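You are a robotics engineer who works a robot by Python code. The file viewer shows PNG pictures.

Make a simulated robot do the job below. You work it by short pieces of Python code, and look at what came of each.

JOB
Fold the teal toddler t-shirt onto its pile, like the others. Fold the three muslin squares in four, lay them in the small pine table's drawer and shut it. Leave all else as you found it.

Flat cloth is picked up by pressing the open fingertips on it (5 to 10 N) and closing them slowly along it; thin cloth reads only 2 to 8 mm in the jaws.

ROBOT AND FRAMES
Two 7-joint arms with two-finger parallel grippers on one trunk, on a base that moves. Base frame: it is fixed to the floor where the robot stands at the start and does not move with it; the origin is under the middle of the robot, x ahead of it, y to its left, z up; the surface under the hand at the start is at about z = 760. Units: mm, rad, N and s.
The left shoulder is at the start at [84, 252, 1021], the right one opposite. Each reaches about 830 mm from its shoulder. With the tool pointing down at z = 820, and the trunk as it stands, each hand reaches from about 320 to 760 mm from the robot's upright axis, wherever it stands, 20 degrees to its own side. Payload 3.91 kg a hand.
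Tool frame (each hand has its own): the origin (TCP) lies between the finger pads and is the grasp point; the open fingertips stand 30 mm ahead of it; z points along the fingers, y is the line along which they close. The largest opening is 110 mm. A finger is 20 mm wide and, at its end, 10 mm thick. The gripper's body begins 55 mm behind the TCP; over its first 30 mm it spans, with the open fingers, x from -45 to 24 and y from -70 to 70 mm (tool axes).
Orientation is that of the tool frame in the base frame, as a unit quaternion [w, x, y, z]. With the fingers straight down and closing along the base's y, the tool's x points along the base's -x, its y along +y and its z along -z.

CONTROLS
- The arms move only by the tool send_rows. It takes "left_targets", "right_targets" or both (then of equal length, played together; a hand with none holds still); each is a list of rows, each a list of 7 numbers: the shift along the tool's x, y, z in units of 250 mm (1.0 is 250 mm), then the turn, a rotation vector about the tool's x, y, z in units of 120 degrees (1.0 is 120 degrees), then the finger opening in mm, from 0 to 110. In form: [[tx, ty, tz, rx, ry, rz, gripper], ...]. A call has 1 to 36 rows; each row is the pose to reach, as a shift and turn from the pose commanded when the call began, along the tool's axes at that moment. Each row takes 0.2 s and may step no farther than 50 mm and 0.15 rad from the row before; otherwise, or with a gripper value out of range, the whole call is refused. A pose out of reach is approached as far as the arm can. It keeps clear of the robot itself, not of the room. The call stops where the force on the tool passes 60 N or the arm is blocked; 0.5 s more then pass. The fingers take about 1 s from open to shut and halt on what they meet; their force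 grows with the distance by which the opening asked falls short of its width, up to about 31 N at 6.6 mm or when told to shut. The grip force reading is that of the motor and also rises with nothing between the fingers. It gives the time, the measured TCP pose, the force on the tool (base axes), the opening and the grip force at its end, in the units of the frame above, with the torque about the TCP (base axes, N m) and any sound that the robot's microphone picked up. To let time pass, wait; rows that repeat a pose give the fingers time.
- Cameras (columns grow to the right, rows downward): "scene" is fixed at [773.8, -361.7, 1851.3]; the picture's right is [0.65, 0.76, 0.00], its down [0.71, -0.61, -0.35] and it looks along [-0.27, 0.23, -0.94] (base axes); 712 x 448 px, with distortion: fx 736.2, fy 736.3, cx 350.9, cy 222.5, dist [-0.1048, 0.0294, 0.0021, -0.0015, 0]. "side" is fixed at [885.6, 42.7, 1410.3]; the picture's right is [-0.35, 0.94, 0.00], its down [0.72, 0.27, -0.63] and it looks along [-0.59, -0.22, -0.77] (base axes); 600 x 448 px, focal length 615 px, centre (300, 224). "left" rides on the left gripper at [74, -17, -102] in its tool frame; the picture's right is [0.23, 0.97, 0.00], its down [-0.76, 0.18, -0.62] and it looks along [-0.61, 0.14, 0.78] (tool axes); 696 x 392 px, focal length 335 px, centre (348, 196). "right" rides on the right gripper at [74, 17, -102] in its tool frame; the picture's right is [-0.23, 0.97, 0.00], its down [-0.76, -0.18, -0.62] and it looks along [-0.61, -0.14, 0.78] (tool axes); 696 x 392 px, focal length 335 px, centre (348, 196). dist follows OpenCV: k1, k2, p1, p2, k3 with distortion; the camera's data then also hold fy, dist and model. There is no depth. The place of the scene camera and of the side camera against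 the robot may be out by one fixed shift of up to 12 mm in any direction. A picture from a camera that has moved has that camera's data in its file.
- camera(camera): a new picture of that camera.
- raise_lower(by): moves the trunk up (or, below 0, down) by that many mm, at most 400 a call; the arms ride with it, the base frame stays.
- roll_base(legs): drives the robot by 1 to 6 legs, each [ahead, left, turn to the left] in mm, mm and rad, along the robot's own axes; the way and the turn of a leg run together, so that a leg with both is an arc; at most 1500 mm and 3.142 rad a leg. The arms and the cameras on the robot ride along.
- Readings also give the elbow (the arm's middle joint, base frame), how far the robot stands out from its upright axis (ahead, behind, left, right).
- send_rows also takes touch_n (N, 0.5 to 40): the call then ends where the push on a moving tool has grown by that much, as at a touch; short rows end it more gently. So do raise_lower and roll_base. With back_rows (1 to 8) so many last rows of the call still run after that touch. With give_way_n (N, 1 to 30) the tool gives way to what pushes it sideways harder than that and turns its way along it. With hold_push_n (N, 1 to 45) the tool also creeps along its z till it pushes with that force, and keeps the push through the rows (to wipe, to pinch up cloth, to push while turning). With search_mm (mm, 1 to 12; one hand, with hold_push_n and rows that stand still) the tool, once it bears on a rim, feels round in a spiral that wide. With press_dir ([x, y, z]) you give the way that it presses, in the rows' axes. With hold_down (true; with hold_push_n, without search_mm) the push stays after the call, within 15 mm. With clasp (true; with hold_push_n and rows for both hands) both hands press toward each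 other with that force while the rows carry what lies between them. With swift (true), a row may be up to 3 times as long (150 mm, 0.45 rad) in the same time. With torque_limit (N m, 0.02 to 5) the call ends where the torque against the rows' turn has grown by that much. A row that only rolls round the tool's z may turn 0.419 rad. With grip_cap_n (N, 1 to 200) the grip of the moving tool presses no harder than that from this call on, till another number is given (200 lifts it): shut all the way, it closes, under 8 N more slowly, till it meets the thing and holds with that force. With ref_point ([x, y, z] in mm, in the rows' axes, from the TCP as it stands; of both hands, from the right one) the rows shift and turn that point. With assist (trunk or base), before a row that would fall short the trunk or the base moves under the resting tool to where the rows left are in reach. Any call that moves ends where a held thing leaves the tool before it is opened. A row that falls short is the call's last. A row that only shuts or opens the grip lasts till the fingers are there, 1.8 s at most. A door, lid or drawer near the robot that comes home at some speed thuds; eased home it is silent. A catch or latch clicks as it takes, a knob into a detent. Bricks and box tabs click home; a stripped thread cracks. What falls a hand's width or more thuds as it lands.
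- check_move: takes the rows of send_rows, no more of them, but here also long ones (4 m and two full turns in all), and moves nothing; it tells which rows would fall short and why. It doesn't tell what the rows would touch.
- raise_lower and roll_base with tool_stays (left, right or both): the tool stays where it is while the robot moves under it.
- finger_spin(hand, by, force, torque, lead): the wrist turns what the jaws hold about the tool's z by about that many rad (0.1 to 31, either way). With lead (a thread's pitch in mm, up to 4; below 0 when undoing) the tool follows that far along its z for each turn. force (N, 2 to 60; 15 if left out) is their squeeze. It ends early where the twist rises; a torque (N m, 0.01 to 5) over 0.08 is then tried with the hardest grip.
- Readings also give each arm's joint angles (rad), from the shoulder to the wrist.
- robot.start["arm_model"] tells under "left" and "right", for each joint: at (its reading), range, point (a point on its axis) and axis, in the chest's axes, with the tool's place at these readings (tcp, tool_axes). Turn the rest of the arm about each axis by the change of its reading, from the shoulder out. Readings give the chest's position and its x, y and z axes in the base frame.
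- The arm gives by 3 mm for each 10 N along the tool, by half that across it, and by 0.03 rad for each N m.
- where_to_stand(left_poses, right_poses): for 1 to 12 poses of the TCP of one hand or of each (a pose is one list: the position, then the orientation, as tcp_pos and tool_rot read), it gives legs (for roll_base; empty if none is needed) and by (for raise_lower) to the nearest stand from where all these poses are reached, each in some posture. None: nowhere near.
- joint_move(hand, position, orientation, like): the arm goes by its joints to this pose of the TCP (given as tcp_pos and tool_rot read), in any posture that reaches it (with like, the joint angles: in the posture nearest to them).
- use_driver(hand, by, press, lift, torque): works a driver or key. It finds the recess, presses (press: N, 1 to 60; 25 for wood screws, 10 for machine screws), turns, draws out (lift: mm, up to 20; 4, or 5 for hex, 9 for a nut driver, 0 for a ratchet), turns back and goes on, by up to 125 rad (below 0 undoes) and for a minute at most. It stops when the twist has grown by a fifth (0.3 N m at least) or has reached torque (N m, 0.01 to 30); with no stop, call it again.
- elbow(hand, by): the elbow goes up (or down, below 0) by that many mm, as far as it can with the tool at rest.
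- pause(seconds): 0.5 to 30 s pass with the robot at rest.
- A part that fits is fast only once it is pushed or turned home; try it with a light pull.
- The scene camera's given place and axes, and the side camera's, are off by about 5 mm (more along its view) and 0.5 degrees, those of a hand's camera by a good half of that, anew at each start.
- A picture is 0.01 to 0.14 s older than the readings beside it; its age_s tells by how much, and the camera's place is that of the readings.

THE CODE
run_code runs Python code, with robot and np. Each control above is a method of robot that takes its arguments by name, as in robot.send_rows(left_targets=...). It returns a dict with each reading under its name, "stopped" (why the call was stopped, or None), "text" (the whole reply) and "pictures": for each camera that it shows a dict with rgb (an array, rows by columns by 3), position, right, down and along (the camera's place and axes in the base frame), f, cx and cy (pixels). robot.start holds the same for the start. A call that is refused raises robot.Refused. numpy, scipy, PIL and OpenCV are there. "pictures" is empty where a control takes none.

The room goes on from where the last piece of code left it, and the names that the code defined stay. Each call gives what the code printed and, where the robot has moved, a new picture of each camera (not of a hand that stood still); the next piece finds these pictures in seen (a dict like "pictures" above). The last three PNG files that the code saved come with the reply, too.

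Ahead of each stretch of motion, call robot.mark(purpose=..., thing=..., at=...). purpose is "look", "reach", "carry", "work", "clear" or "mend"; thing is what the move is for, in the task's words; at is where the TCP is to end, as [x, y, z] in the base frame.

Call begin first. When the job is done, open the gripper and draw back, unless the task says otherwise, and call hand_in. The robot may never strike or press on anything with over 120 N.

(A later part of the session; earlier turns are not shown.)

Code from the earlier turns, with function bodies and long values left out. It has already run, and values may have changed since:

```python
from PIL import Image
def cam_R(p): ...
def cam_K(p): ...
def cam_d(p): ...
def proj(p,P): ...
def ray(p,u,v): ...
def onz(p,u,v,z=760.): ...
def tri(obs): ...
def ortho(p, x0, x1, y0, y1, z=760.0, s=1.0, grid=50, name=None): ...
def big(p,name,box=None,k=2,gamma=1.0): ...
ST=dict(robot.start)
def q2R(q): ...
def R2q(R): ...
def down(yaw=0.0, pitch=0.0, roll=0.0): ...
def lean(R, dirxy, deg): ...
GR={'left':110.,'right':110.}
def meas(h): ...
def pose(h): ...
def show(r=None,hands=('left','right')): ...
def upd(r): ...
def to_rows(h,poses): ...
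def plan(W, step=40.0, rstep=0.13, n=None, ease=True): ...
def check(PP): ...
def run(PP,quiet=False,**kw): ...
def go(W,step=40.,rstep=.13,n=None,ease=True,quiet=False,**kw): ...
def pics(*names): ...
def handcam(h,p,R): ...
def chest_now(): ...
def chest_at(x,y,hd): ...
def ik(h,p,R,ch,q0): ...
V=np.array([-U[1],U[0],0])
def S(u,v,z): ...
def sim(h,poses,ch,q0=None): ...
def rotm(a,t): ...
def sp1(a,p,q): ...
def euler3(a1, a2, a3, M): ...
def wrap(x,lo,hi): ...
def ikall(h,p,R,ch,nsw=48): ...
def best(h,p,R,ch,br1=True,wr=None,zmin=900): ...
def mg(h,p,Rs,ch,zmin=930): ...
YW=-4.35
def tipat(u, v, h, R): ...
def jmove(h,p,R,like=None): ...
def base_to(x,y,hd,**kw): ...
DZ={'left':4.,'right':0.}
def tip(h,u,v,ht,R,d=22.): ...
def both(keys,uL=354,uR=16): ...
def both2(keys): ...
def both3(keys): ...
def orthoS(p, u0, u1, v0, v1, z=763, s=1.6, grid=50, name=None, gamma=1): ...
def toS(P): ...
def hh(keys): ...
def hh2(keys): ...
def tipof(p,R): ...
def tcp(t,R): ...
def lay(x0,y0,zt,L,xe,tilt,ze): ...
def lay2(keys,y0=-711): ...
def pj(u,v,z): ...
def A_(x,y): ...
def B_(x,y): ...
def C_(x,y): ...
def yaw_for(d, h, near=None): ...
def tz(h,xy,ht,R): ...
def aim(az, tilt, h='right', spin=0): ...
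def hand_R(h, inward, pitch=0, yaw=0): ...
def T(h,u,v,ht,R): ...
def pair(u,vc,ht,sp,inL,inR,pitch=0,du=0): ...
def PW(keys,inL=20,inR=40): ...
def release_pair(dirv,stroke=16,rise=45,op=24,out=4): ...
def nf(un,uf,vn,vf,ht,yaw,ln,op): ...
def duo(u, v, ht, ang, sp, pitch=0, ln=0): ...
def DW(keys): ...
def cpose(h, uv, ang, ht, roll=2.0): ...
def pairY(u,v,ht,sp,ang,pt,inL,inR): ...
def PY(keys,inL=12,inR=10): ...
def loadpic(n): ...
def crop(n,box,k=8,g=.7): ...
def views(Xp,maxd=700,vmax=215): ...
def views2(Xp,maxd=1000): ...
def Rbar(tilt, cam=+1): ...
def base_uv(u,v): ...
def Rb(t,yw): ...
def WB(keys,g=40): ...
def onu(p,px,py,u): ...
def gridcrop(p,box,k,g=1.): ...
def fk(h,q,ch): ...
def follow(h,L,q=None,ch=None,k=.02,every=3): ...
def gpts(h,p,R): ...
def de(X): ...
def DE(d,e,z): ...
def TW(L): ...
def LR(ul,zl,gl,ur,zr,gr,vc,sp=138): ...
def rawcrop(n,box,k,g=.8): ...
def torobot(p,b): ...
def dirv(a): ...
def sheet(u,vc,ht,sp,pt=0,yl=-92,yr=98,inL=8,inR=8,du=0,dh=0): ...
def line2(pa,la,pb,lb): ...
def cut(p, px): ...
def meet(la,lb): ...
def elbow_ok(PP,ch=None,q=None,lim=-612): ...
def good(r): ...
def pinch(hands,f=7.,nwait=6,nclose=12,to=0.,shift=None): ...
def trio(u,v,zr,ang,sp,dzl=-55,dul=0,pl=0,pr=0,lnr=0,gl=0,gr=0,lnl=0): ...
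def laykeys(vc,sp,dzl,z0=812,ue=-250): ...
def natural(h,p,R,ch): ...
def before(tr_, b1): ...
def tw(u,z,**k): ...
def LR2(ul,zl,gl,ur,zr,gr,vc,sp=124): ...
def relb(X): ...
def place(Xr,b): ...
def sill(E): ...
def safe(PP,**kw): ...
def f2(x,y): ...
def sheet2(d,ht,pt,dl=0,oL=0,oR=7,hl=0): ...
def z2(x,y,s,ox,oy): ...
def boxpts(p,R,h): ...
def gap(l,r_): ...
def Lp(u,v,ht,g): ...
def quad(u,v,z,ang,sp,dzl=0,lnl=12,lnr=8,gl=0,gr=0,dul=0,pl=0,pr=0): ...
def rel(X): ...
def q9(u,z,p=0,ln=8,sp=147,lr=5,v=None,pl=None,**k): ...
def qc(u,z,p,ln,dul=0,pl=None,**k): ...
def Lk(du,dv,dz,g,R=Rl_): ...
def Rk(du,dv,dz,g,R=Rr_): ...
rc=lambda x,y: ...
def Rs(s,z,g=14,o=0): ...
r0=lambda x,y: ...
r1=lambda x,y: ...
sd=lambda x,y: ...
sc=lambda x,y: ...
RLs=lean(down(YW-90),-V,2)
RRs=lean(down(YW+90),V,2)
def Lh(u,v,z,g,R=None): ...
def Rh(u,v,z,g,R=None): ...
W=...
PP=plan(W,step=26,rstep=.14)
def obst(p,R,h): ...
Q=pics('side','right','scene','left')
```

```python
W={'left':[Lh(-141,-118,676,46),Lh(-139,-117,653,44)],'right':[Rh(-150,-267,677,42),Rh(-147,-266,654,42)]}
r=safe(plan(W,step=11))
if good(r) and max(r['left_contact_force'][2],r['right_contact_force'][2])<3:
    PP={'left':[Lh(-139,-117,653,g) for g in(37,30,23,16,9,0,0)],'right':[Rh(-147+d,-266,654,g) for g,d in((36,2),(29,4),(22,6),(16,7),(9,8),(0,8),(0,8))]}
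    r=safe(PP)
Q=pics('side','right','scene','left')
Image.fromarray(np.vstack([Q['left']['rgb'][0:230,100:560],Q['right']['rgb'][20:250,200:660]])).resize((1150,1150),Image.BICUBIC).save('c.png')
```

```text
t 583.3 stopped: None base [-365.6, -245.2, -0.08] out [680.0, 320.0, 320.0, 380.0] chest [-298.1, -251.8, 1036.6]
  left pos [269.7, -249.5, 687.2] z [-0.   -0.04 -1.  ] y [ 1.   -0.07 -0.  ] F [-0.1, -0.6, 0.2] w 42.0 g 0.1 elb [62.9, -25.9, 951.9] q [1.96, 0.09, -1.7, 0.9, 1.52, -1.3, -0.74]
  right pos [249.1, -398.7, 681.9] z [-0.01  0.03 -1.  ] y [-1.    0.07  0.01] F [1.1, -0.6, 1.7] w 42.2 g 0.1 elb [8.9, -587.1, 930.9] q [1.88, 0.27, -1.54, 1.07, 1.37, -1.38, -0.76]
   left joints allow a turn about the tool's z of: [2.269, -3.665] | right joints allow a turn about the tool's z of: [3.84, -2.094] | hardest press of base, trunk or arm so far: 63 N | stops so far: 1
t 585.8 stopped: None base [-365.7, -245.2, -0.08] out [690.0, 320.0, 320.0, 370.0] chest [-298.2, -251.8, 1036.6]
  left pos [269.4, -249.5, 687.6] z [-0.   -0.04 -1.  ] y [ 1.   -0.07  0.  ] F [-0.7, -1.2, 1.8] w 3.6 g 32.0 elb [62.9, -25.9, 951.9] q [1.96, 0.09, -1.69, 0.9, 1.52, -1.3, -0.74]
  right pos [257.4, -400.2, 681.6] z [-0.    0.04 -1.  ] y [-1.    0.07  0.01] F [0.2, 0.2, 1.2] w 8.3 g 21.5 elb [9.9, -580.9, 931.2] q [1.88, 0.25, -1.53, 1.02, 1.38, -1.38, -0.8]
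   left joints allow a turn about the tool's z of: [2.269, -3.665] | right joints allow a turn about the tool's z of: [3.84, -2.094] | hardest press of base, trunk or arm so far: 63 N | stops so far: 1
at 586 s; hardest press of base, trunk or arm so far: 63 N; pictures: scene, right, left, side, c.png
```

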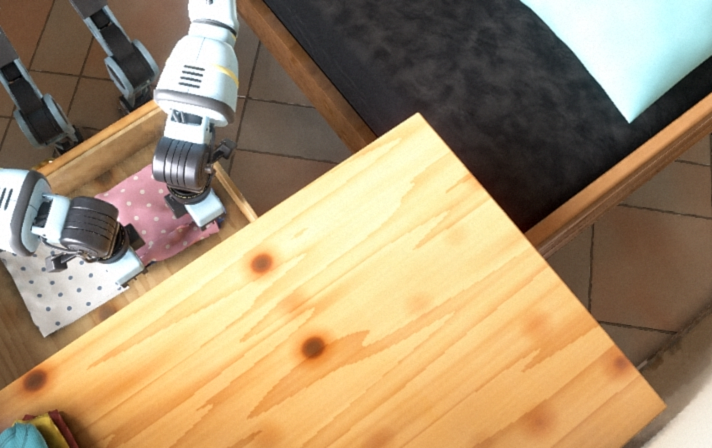

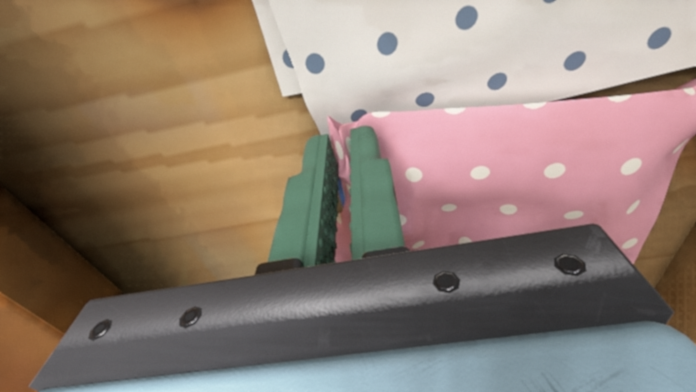

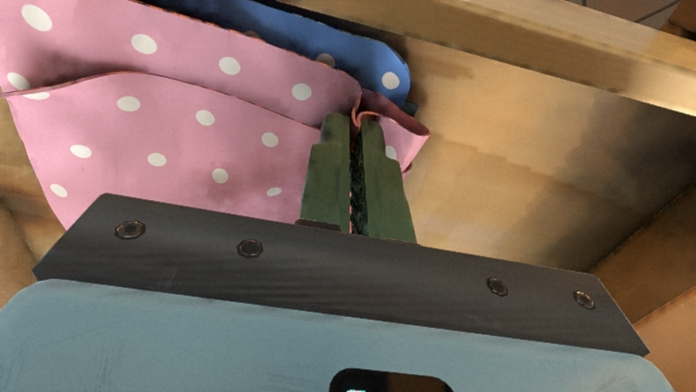

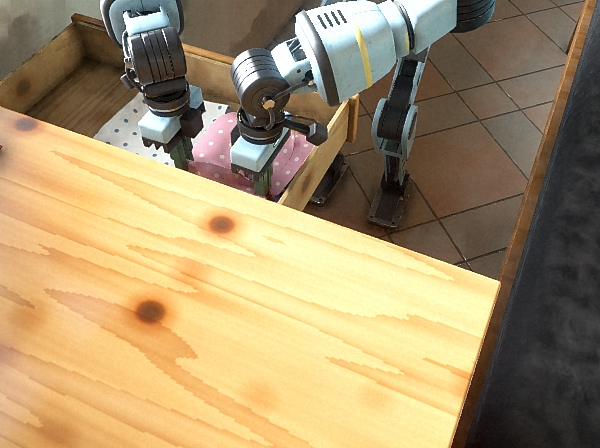

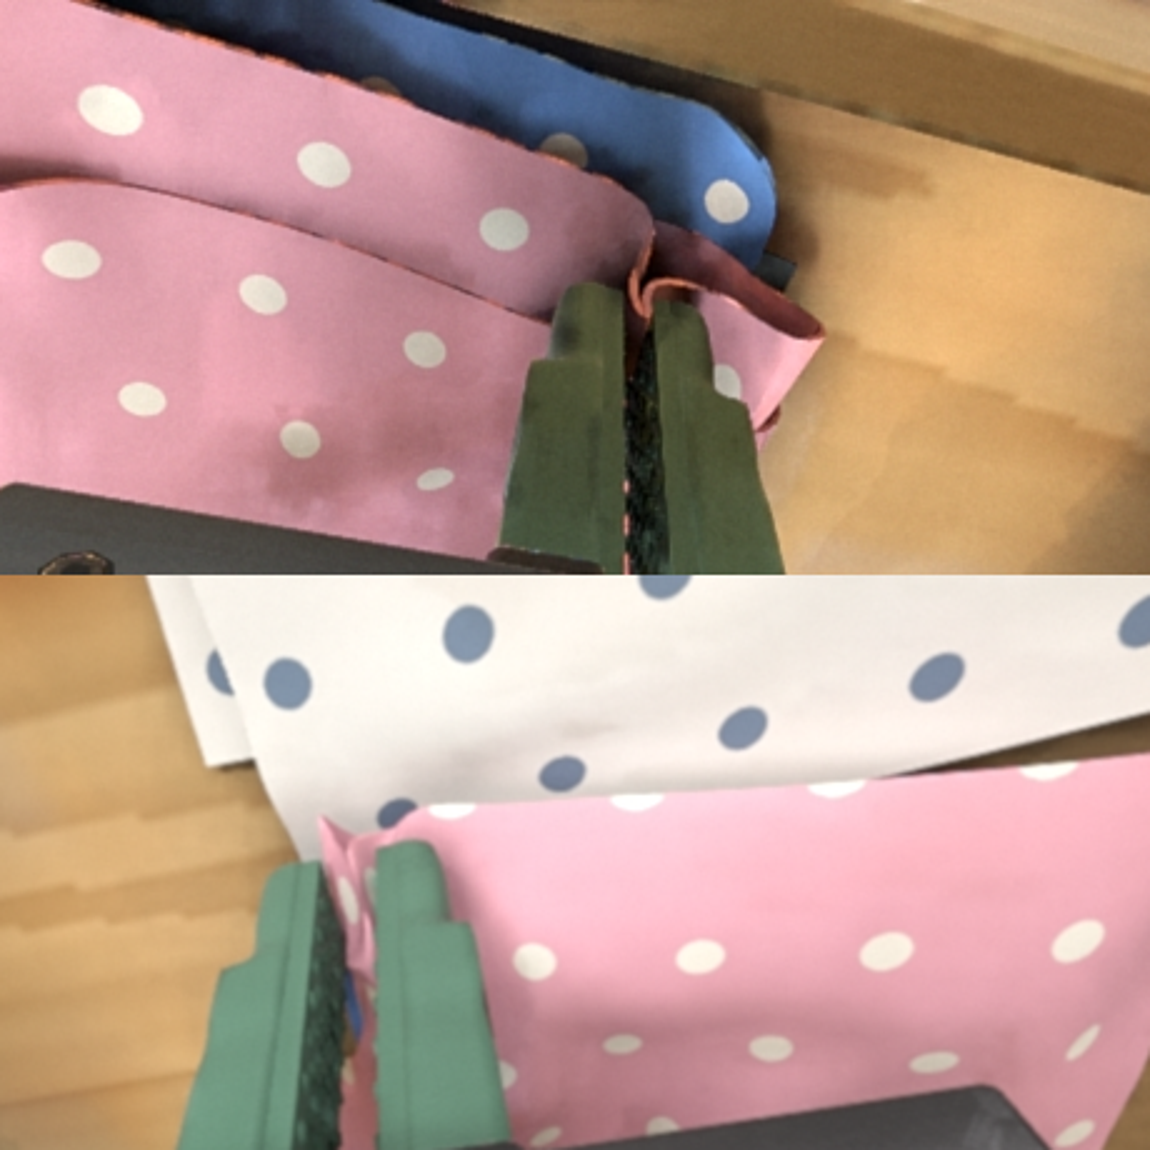

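```python
import linecache
P=pics('scene','side','left','right')
a=np.vstack([P['left']['rgb'],P['right']['rgb']])
Image.fromarray(a).resize((1044,1176),Image.LANCZOS).save('h.png')
orthoS(P['scene'],-420,60,-640,0,z=655,s=1.6,name='o.png')
Image.fromarray(P['side']['rgb']).resize((1200,896),Image.LANCZOS).save('s.png')
for h in ('left','right'):
    p,R=meas(h); print(h,toS(tipof(p,R)).round(1),GR[h],ST[h+'_opening'] if h+'_opening' in ST else None)
print([k for k in ST])
```

```text
left [-139.2 -117.1  657.6] 0.0 None
right [-140.  -265.9  651.6] 0.0 None
['stopped', 'text', 'time_s', 'left_tcp_pos', 'left_tool_rot', 'left_contact_force', 'left_torque', 'left_width', 'left_grip_force', 'left_joint angles', 'left_elbow', 'right_tcp_pos', 'right_tool_rot', 'right_contact_force', 'right_torque', 'right_width', 'right_grip_force', 'right_joint angles', 'right_elbow', 'trunk travel left (down, up)', 'robot x, y, heading', 'stands out', 'chest position', 'chest axes', 'pictures', 'arm_model', "right joints allow a turn about the tool's z of", "left joints allow a turn about the tool's z of", 'left_mean force', 'right_mean force', 'right hand out of reach, approached as far as the arm can', 'left hand out of reach, approached as far as the arm can', 'the right forearm leant on something, up to 63 N', 'hardest press of base, trunk or arm so far', 'stops so far', 'stopped in row 5 (right hand)', 'stopped in row 9 (right hand)', 'stopped in row 14 (right hand)']
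at 586 s; hardest press of base, trunk or arm so far: 63 N; pictures: h.png, o.png, s.png
```

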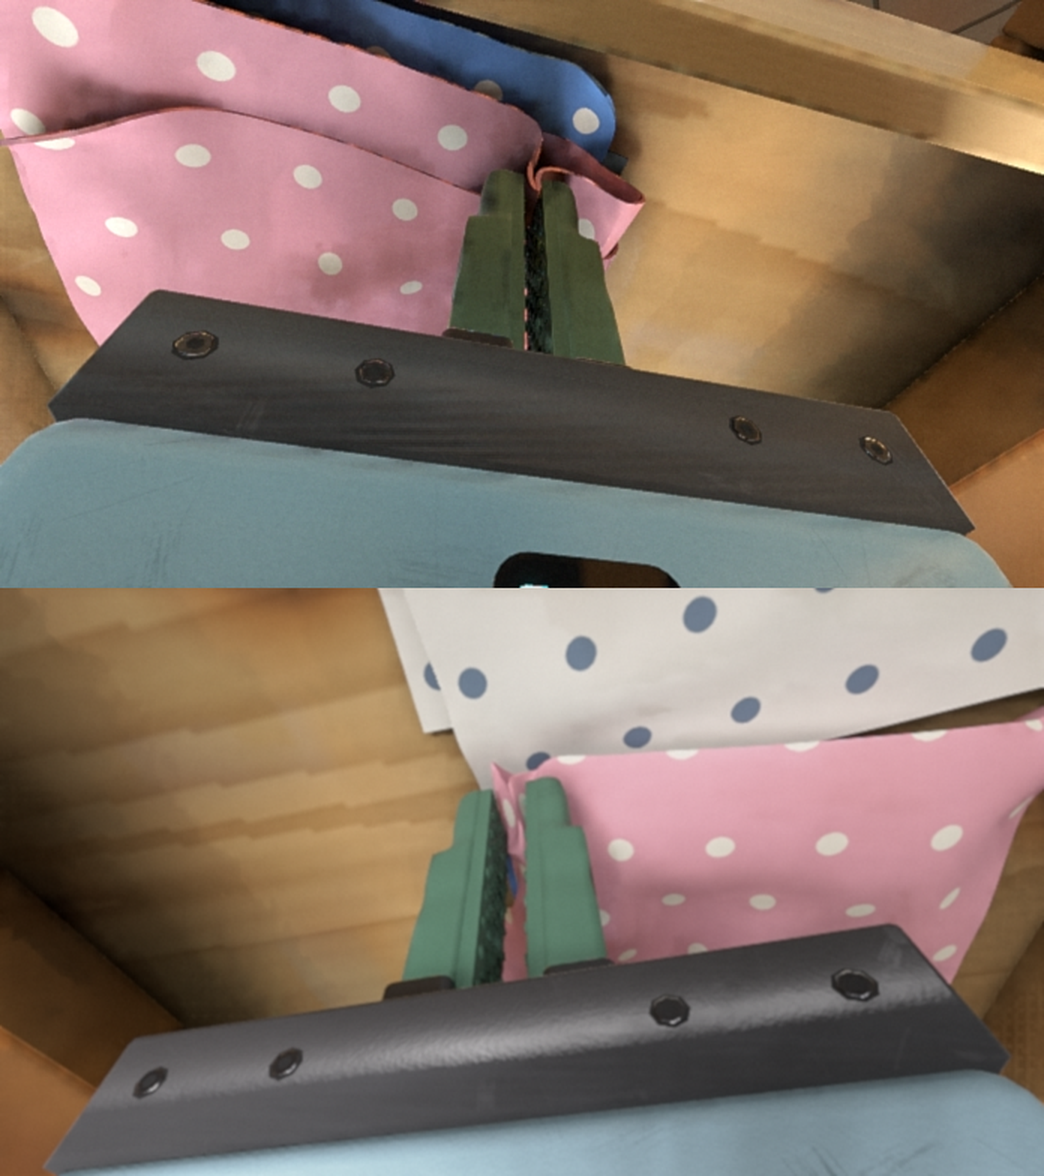

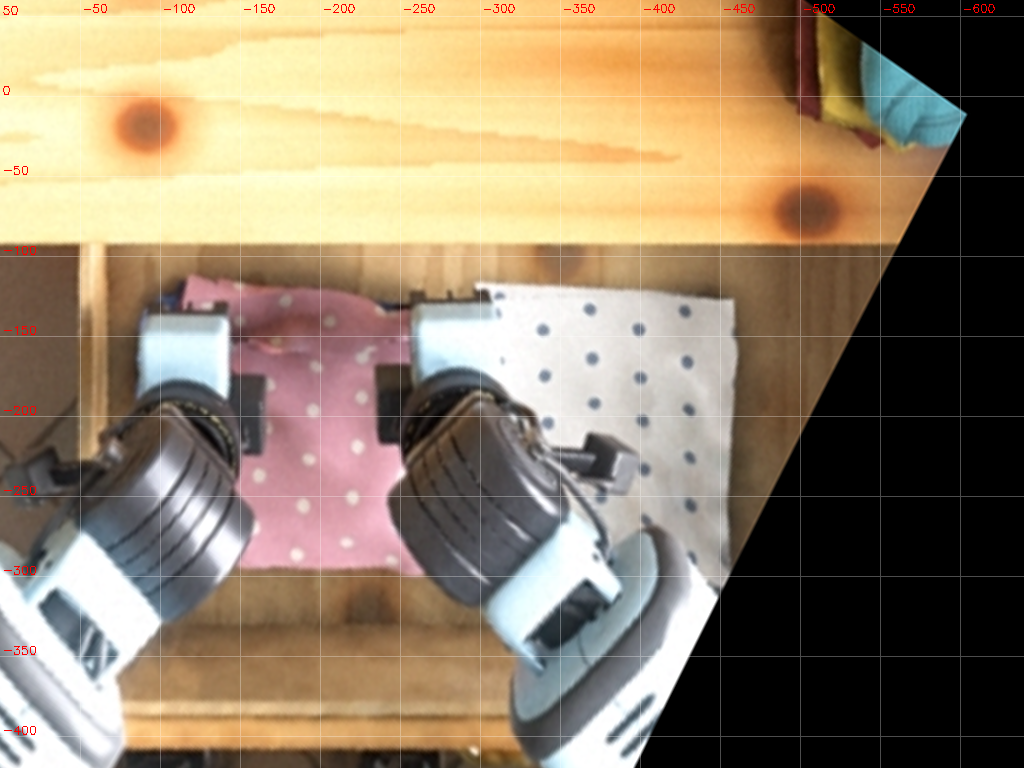

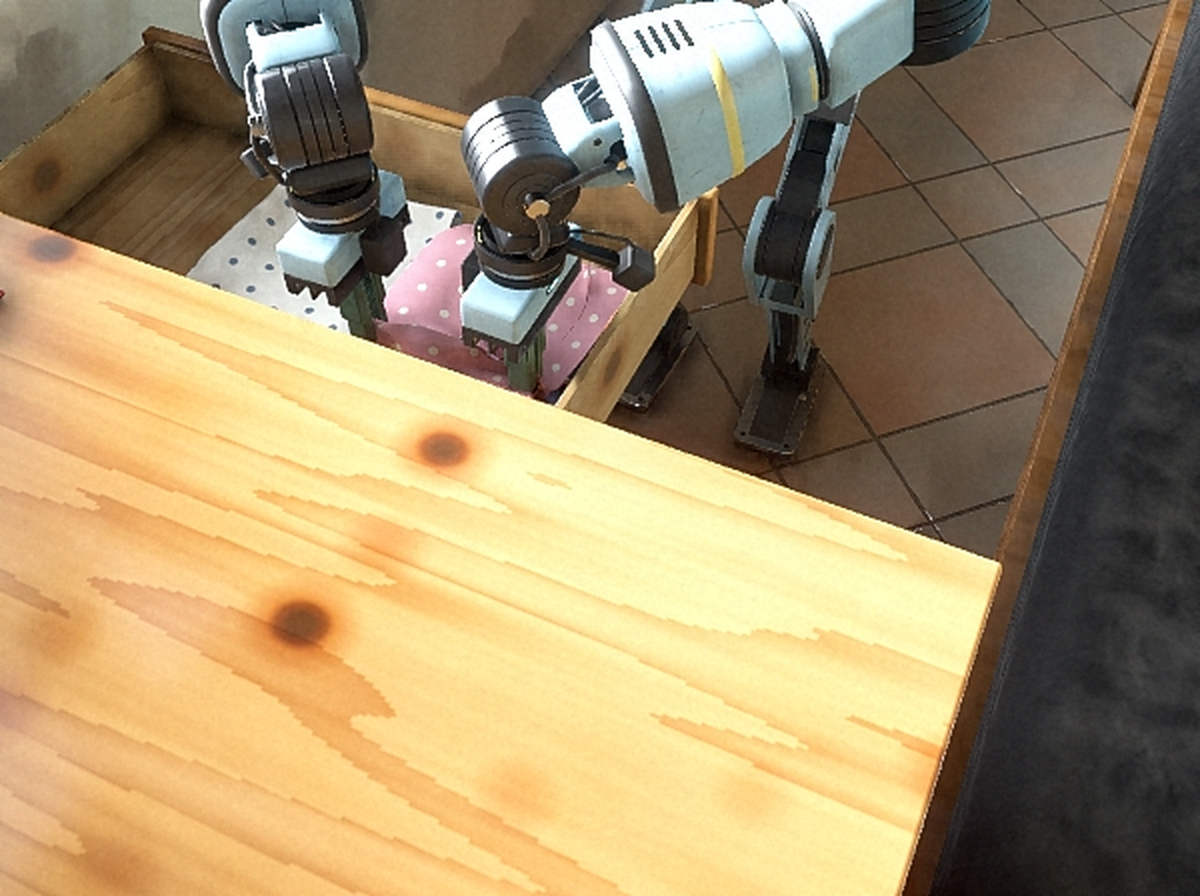

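```python
robot.mark(purpose='mend',thing='pink muslin square',at=[float(x) for x in Rh(-136,-266,674,0)[0]])
W={'left':[Lh(-136,-117,674,0)],'right':[Rh(-136,-266,674,0)]}
PP=plan(W,step=8)
r=safe(PP)
P=pics('scene','side','left','right')
a=np.vstack([P['left']['rgb'],P['right']['rgb']])
Image.fromarray(a).resize((1044,1176),Image.LANCZOS).save('h.png')
orthoS(P['scene'],-420,60,-640,0,z=655,s=1.6,name='o.png')
```

```text
t 587.1 stopped: None base [-365.7, -245.2, -0.08] out [690.0, 320.0, 320.0, 380.0] chest [-298.0, -251.6, 1037.1]
  left pos [272.8, -249.4, 708.1] z [-0.   -0.04 -1.  ] y [ 1.   -0.07  0.  ] F [-0.2, -0.9, -0.2] w 3.6 g 30.9 elb [65.9, -24.2, 967.1] q [2.0, 0.1, -1.71, 0.92, 1.56, -1.32, -0.74]
  right pos [260.2, -399.7, 701.3] z [-0.    0.04 -1.  ] y [-1.    0.07  0.01] F [0.4, -0.2, 0.4] w 8.1 g 20.7 elb [11.8, -583.0, 940.0] q [1.9, 0.26, -1.51, 1.03, 1.38, -1.41, -0.79]
   left joints allow a turn about the tool's z of: [2.269, -3.665] | right joints allow a turn about the tool's z of: [3.84, -2.094] | hardest press of base, trunk or arm so far: 63 N | stops so far: 1
at 587 s; hardest press of base, trunk or arm so far: 63 N; pictures: scene, right, left, side, h.png, o.png
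```

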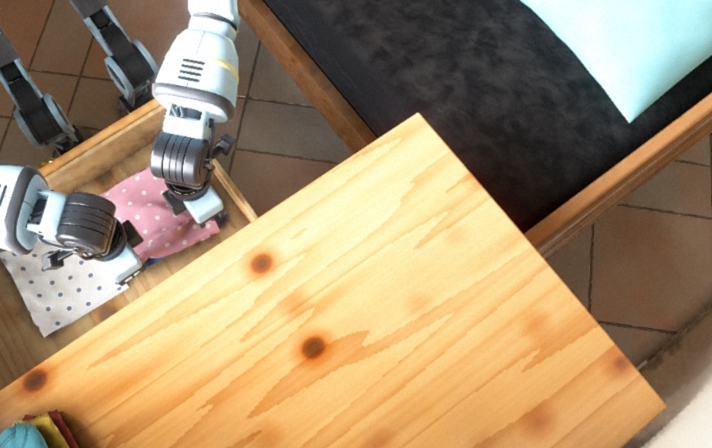

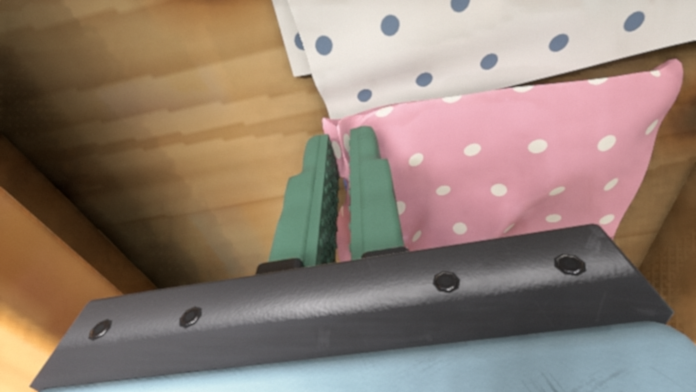

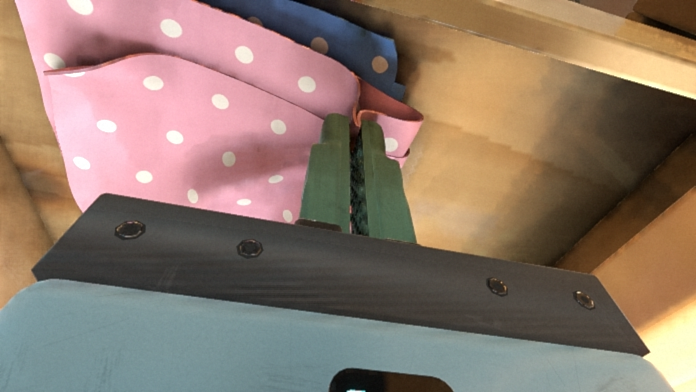

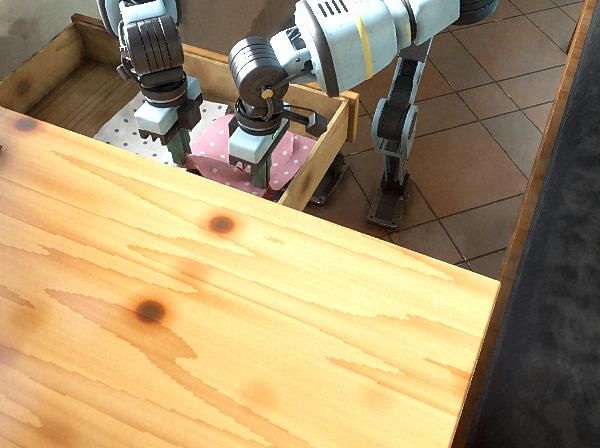

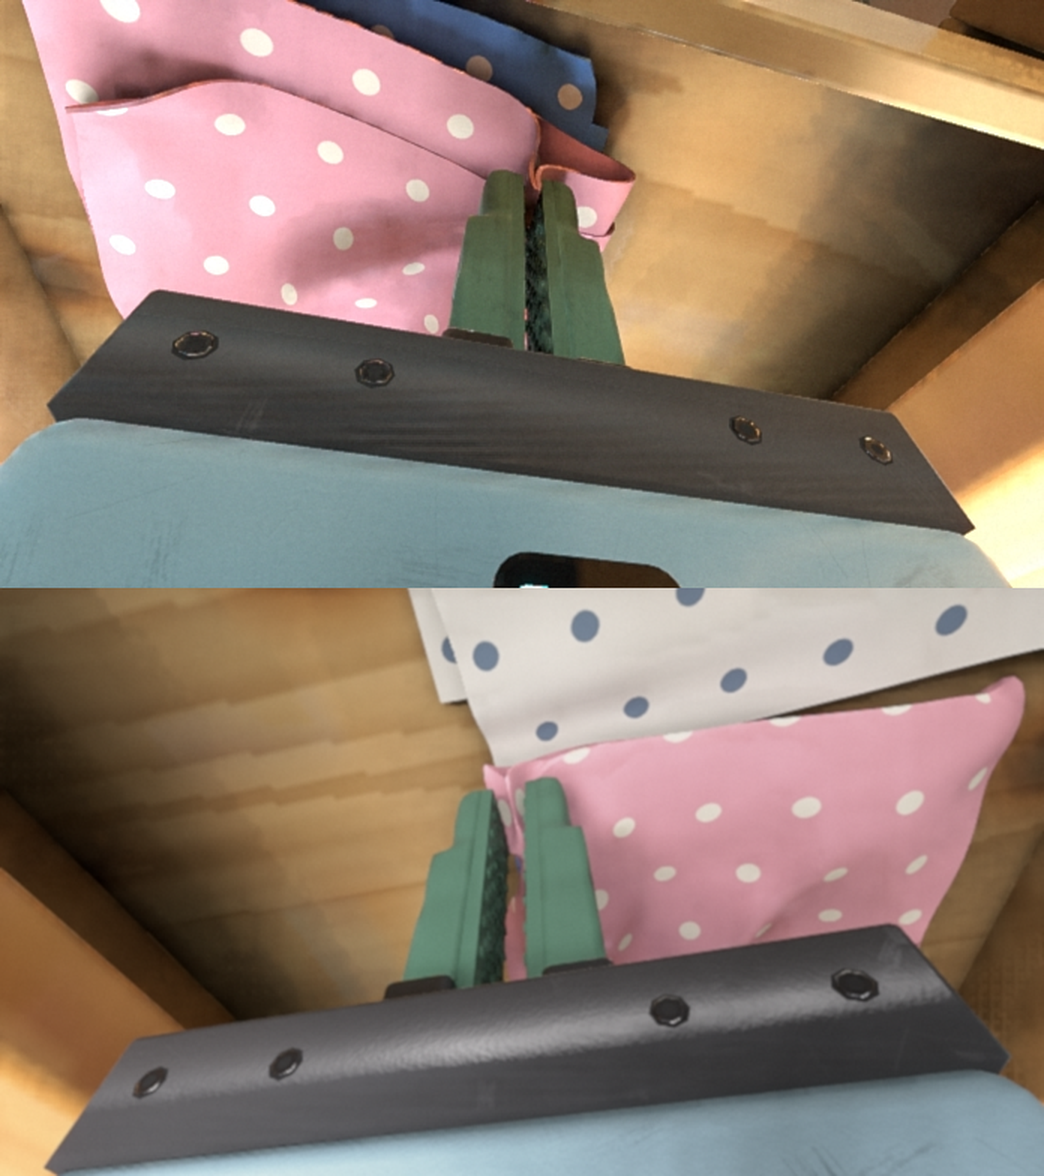

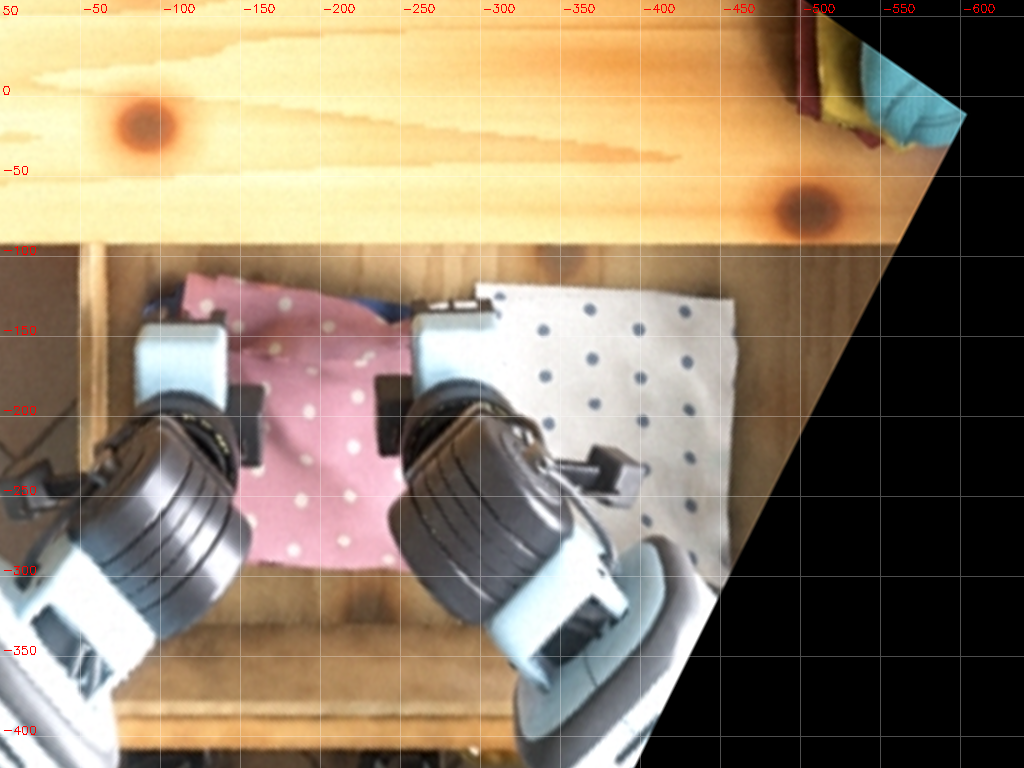

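```python
idx=[i for i in range(1,260) if linecache.getlines('code%d'%i)]
K=[(-160,704),(-205,755),(-250,808),(-272,850),(-272,880)]
W={'left':[Lh(u,-117,z,0) for u,z in K],'right':[Rh(u,-266,z,0) for u,z in K]}
PP=plan(W,step=18); print(len(PP['left']))
o=follow('right',PP['right'],every=4)
robot.mark(purpose='mend',thing='pink muslin square',at=[float(x) for x in W['right'][-1][0]])
r=safe(PP)
P=pics('scene','side','left','right')
orthoS(P['scene'],-420,-40,-480,-20,z=650,s=2.2,name='o.png')
Image.fromarray(P['side']['rgb'][0:240,100:380]).resize((1120,960),Image.BICUBIC).save('s.png')
```

```text
17
0 [1.91, 0.28, -1.51, 1.09, 1.38, -1.42, -0.76] err 0 0.00 elb [-371.0, -475.0, 944.0]
4 [1.97, 0.39, -1.49, 1.38, 1.41, -1.51, -0.59] err 0 0.00 elb [-376.0, -513.0, 964.0]
8 [2.02, 0.47, -1.45, 1.62, 1.46, -1.59, -0.44] err 0 0.00 elb [-382.0, -539.0, 983.0]
12 [2.1, 0.52, -1.42, 1.79, 1.55, -1.66, -0.31] err 0 0.00 elb [-386.0, -554.0, 1010.0]
16 [2.27, 0.53, -1.47, 1.8, 1.7, -1.66, -0.29] err 0 0.00 elb [-389.0, -556.0, 1058.0]
t 590.8 stopped: None base [-365.7, -245.2, -0.08] out [560.0, 320.0, 400.0, 460.0] chest [-298.0, -251.7, 1036.8]
  left pos [136.5, -239.3, 914.1] z [-0.   -0.03 -1.  ] y [ 1.   -0.07 -0.  ] F [-0.3, -0.8, -0.2] w 3.6 g 31.6 elb [61.1, 65.1, 1080.0] q [2.34, 0.37, -1.55, 1.7, 1.74, -1.6, -0.22]
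  right pos [126.9, -390.2, 908.8] z [-0.01  0.04 -1.  ] y [-1.    0.07  0.01] F [0.4, -0.2, 0.4] w 8.1 g 20.1 elb [-9.0, -666.0, 1032.9] q [2.17, 0.52, -1.36, 1.79, 1.64, -1.74, -0.3]
   left joints allow a turn about the tool's z of: [2.793, -3.316] | right joints allow a turn about the tool's z of: [3.316, -2.618] | hardest press of base, trunk or arm so far: 63 N | stops so far: 1
at 592 s; hardest press of base, trunk or arm so far: 63 N; pictures: scene, right, left, side, o.png, s.png
```

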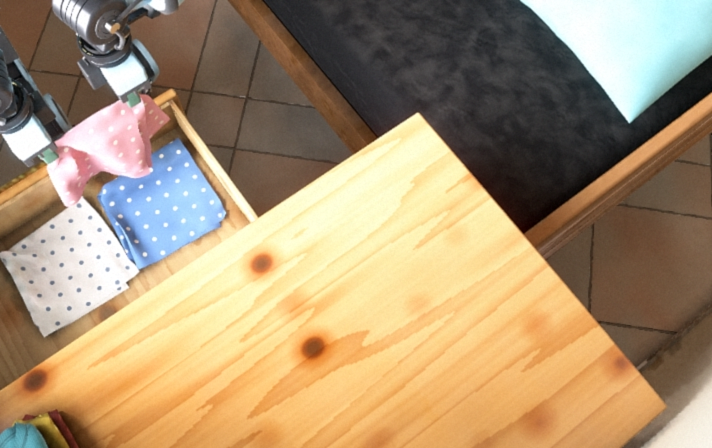

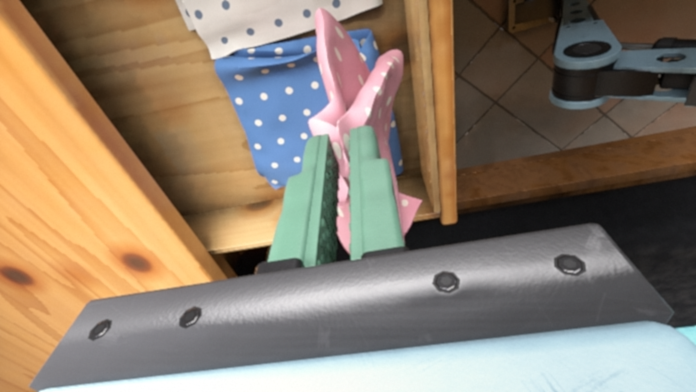

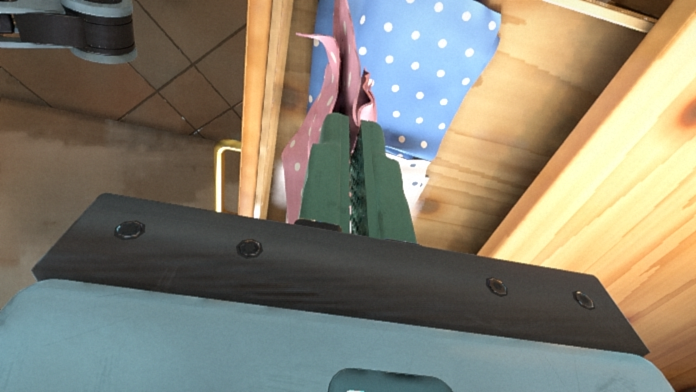

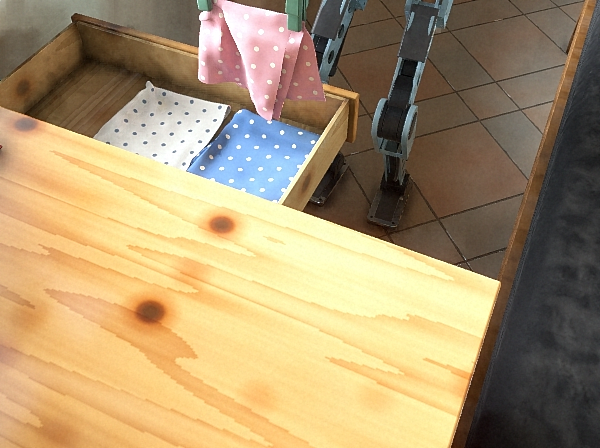

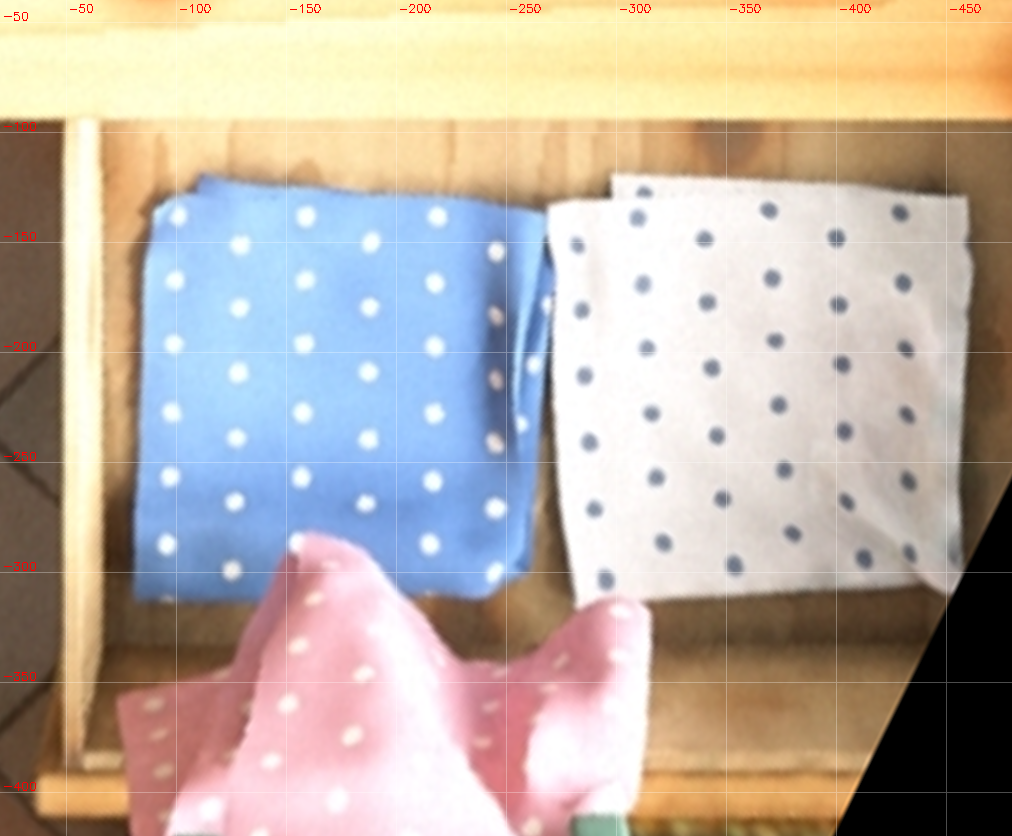

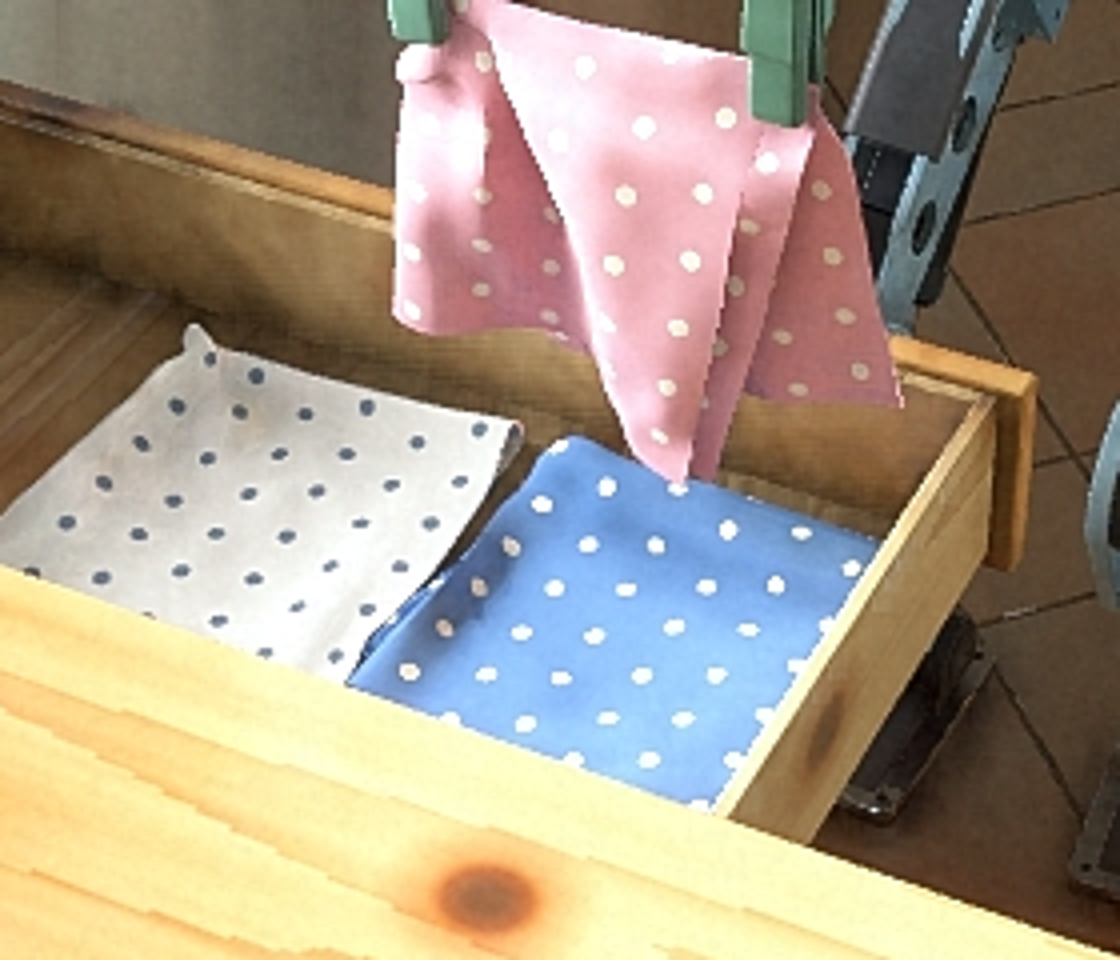

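```python
P=pics('scene','side','left','right'); HP=P
def zoom(p,box,k,gamma=1):
    x0,y0,x1,y1=box; im=p['rgb'][y0:y1,x0:x1]
    im=(255*(im/255.)**gamma).astype(np.uint8)
    return np.array(Image.fromarray(im).resize(((x1-x0)*k,(y1-y0)*k),Image.LANCZOS))
Image.fromarray(np.hstack([zoom(P['left'],(260,0,420,270),4,.7),zoom(P['right'],(280,0,440,270),4,1.3)])).save('a.png')
Image.fromarray(zoom(P['side'],(185,0,340,130),8,1.5)).save('b.png')
Image.fromarray(zoom(P['scene'],(30,80,185,215),8,1.8)).save('c.png')
```

```text
at 592 s; hardest press of base, trunk or arm so far: 63 N; pictures: a.png, b.png, c.png
```

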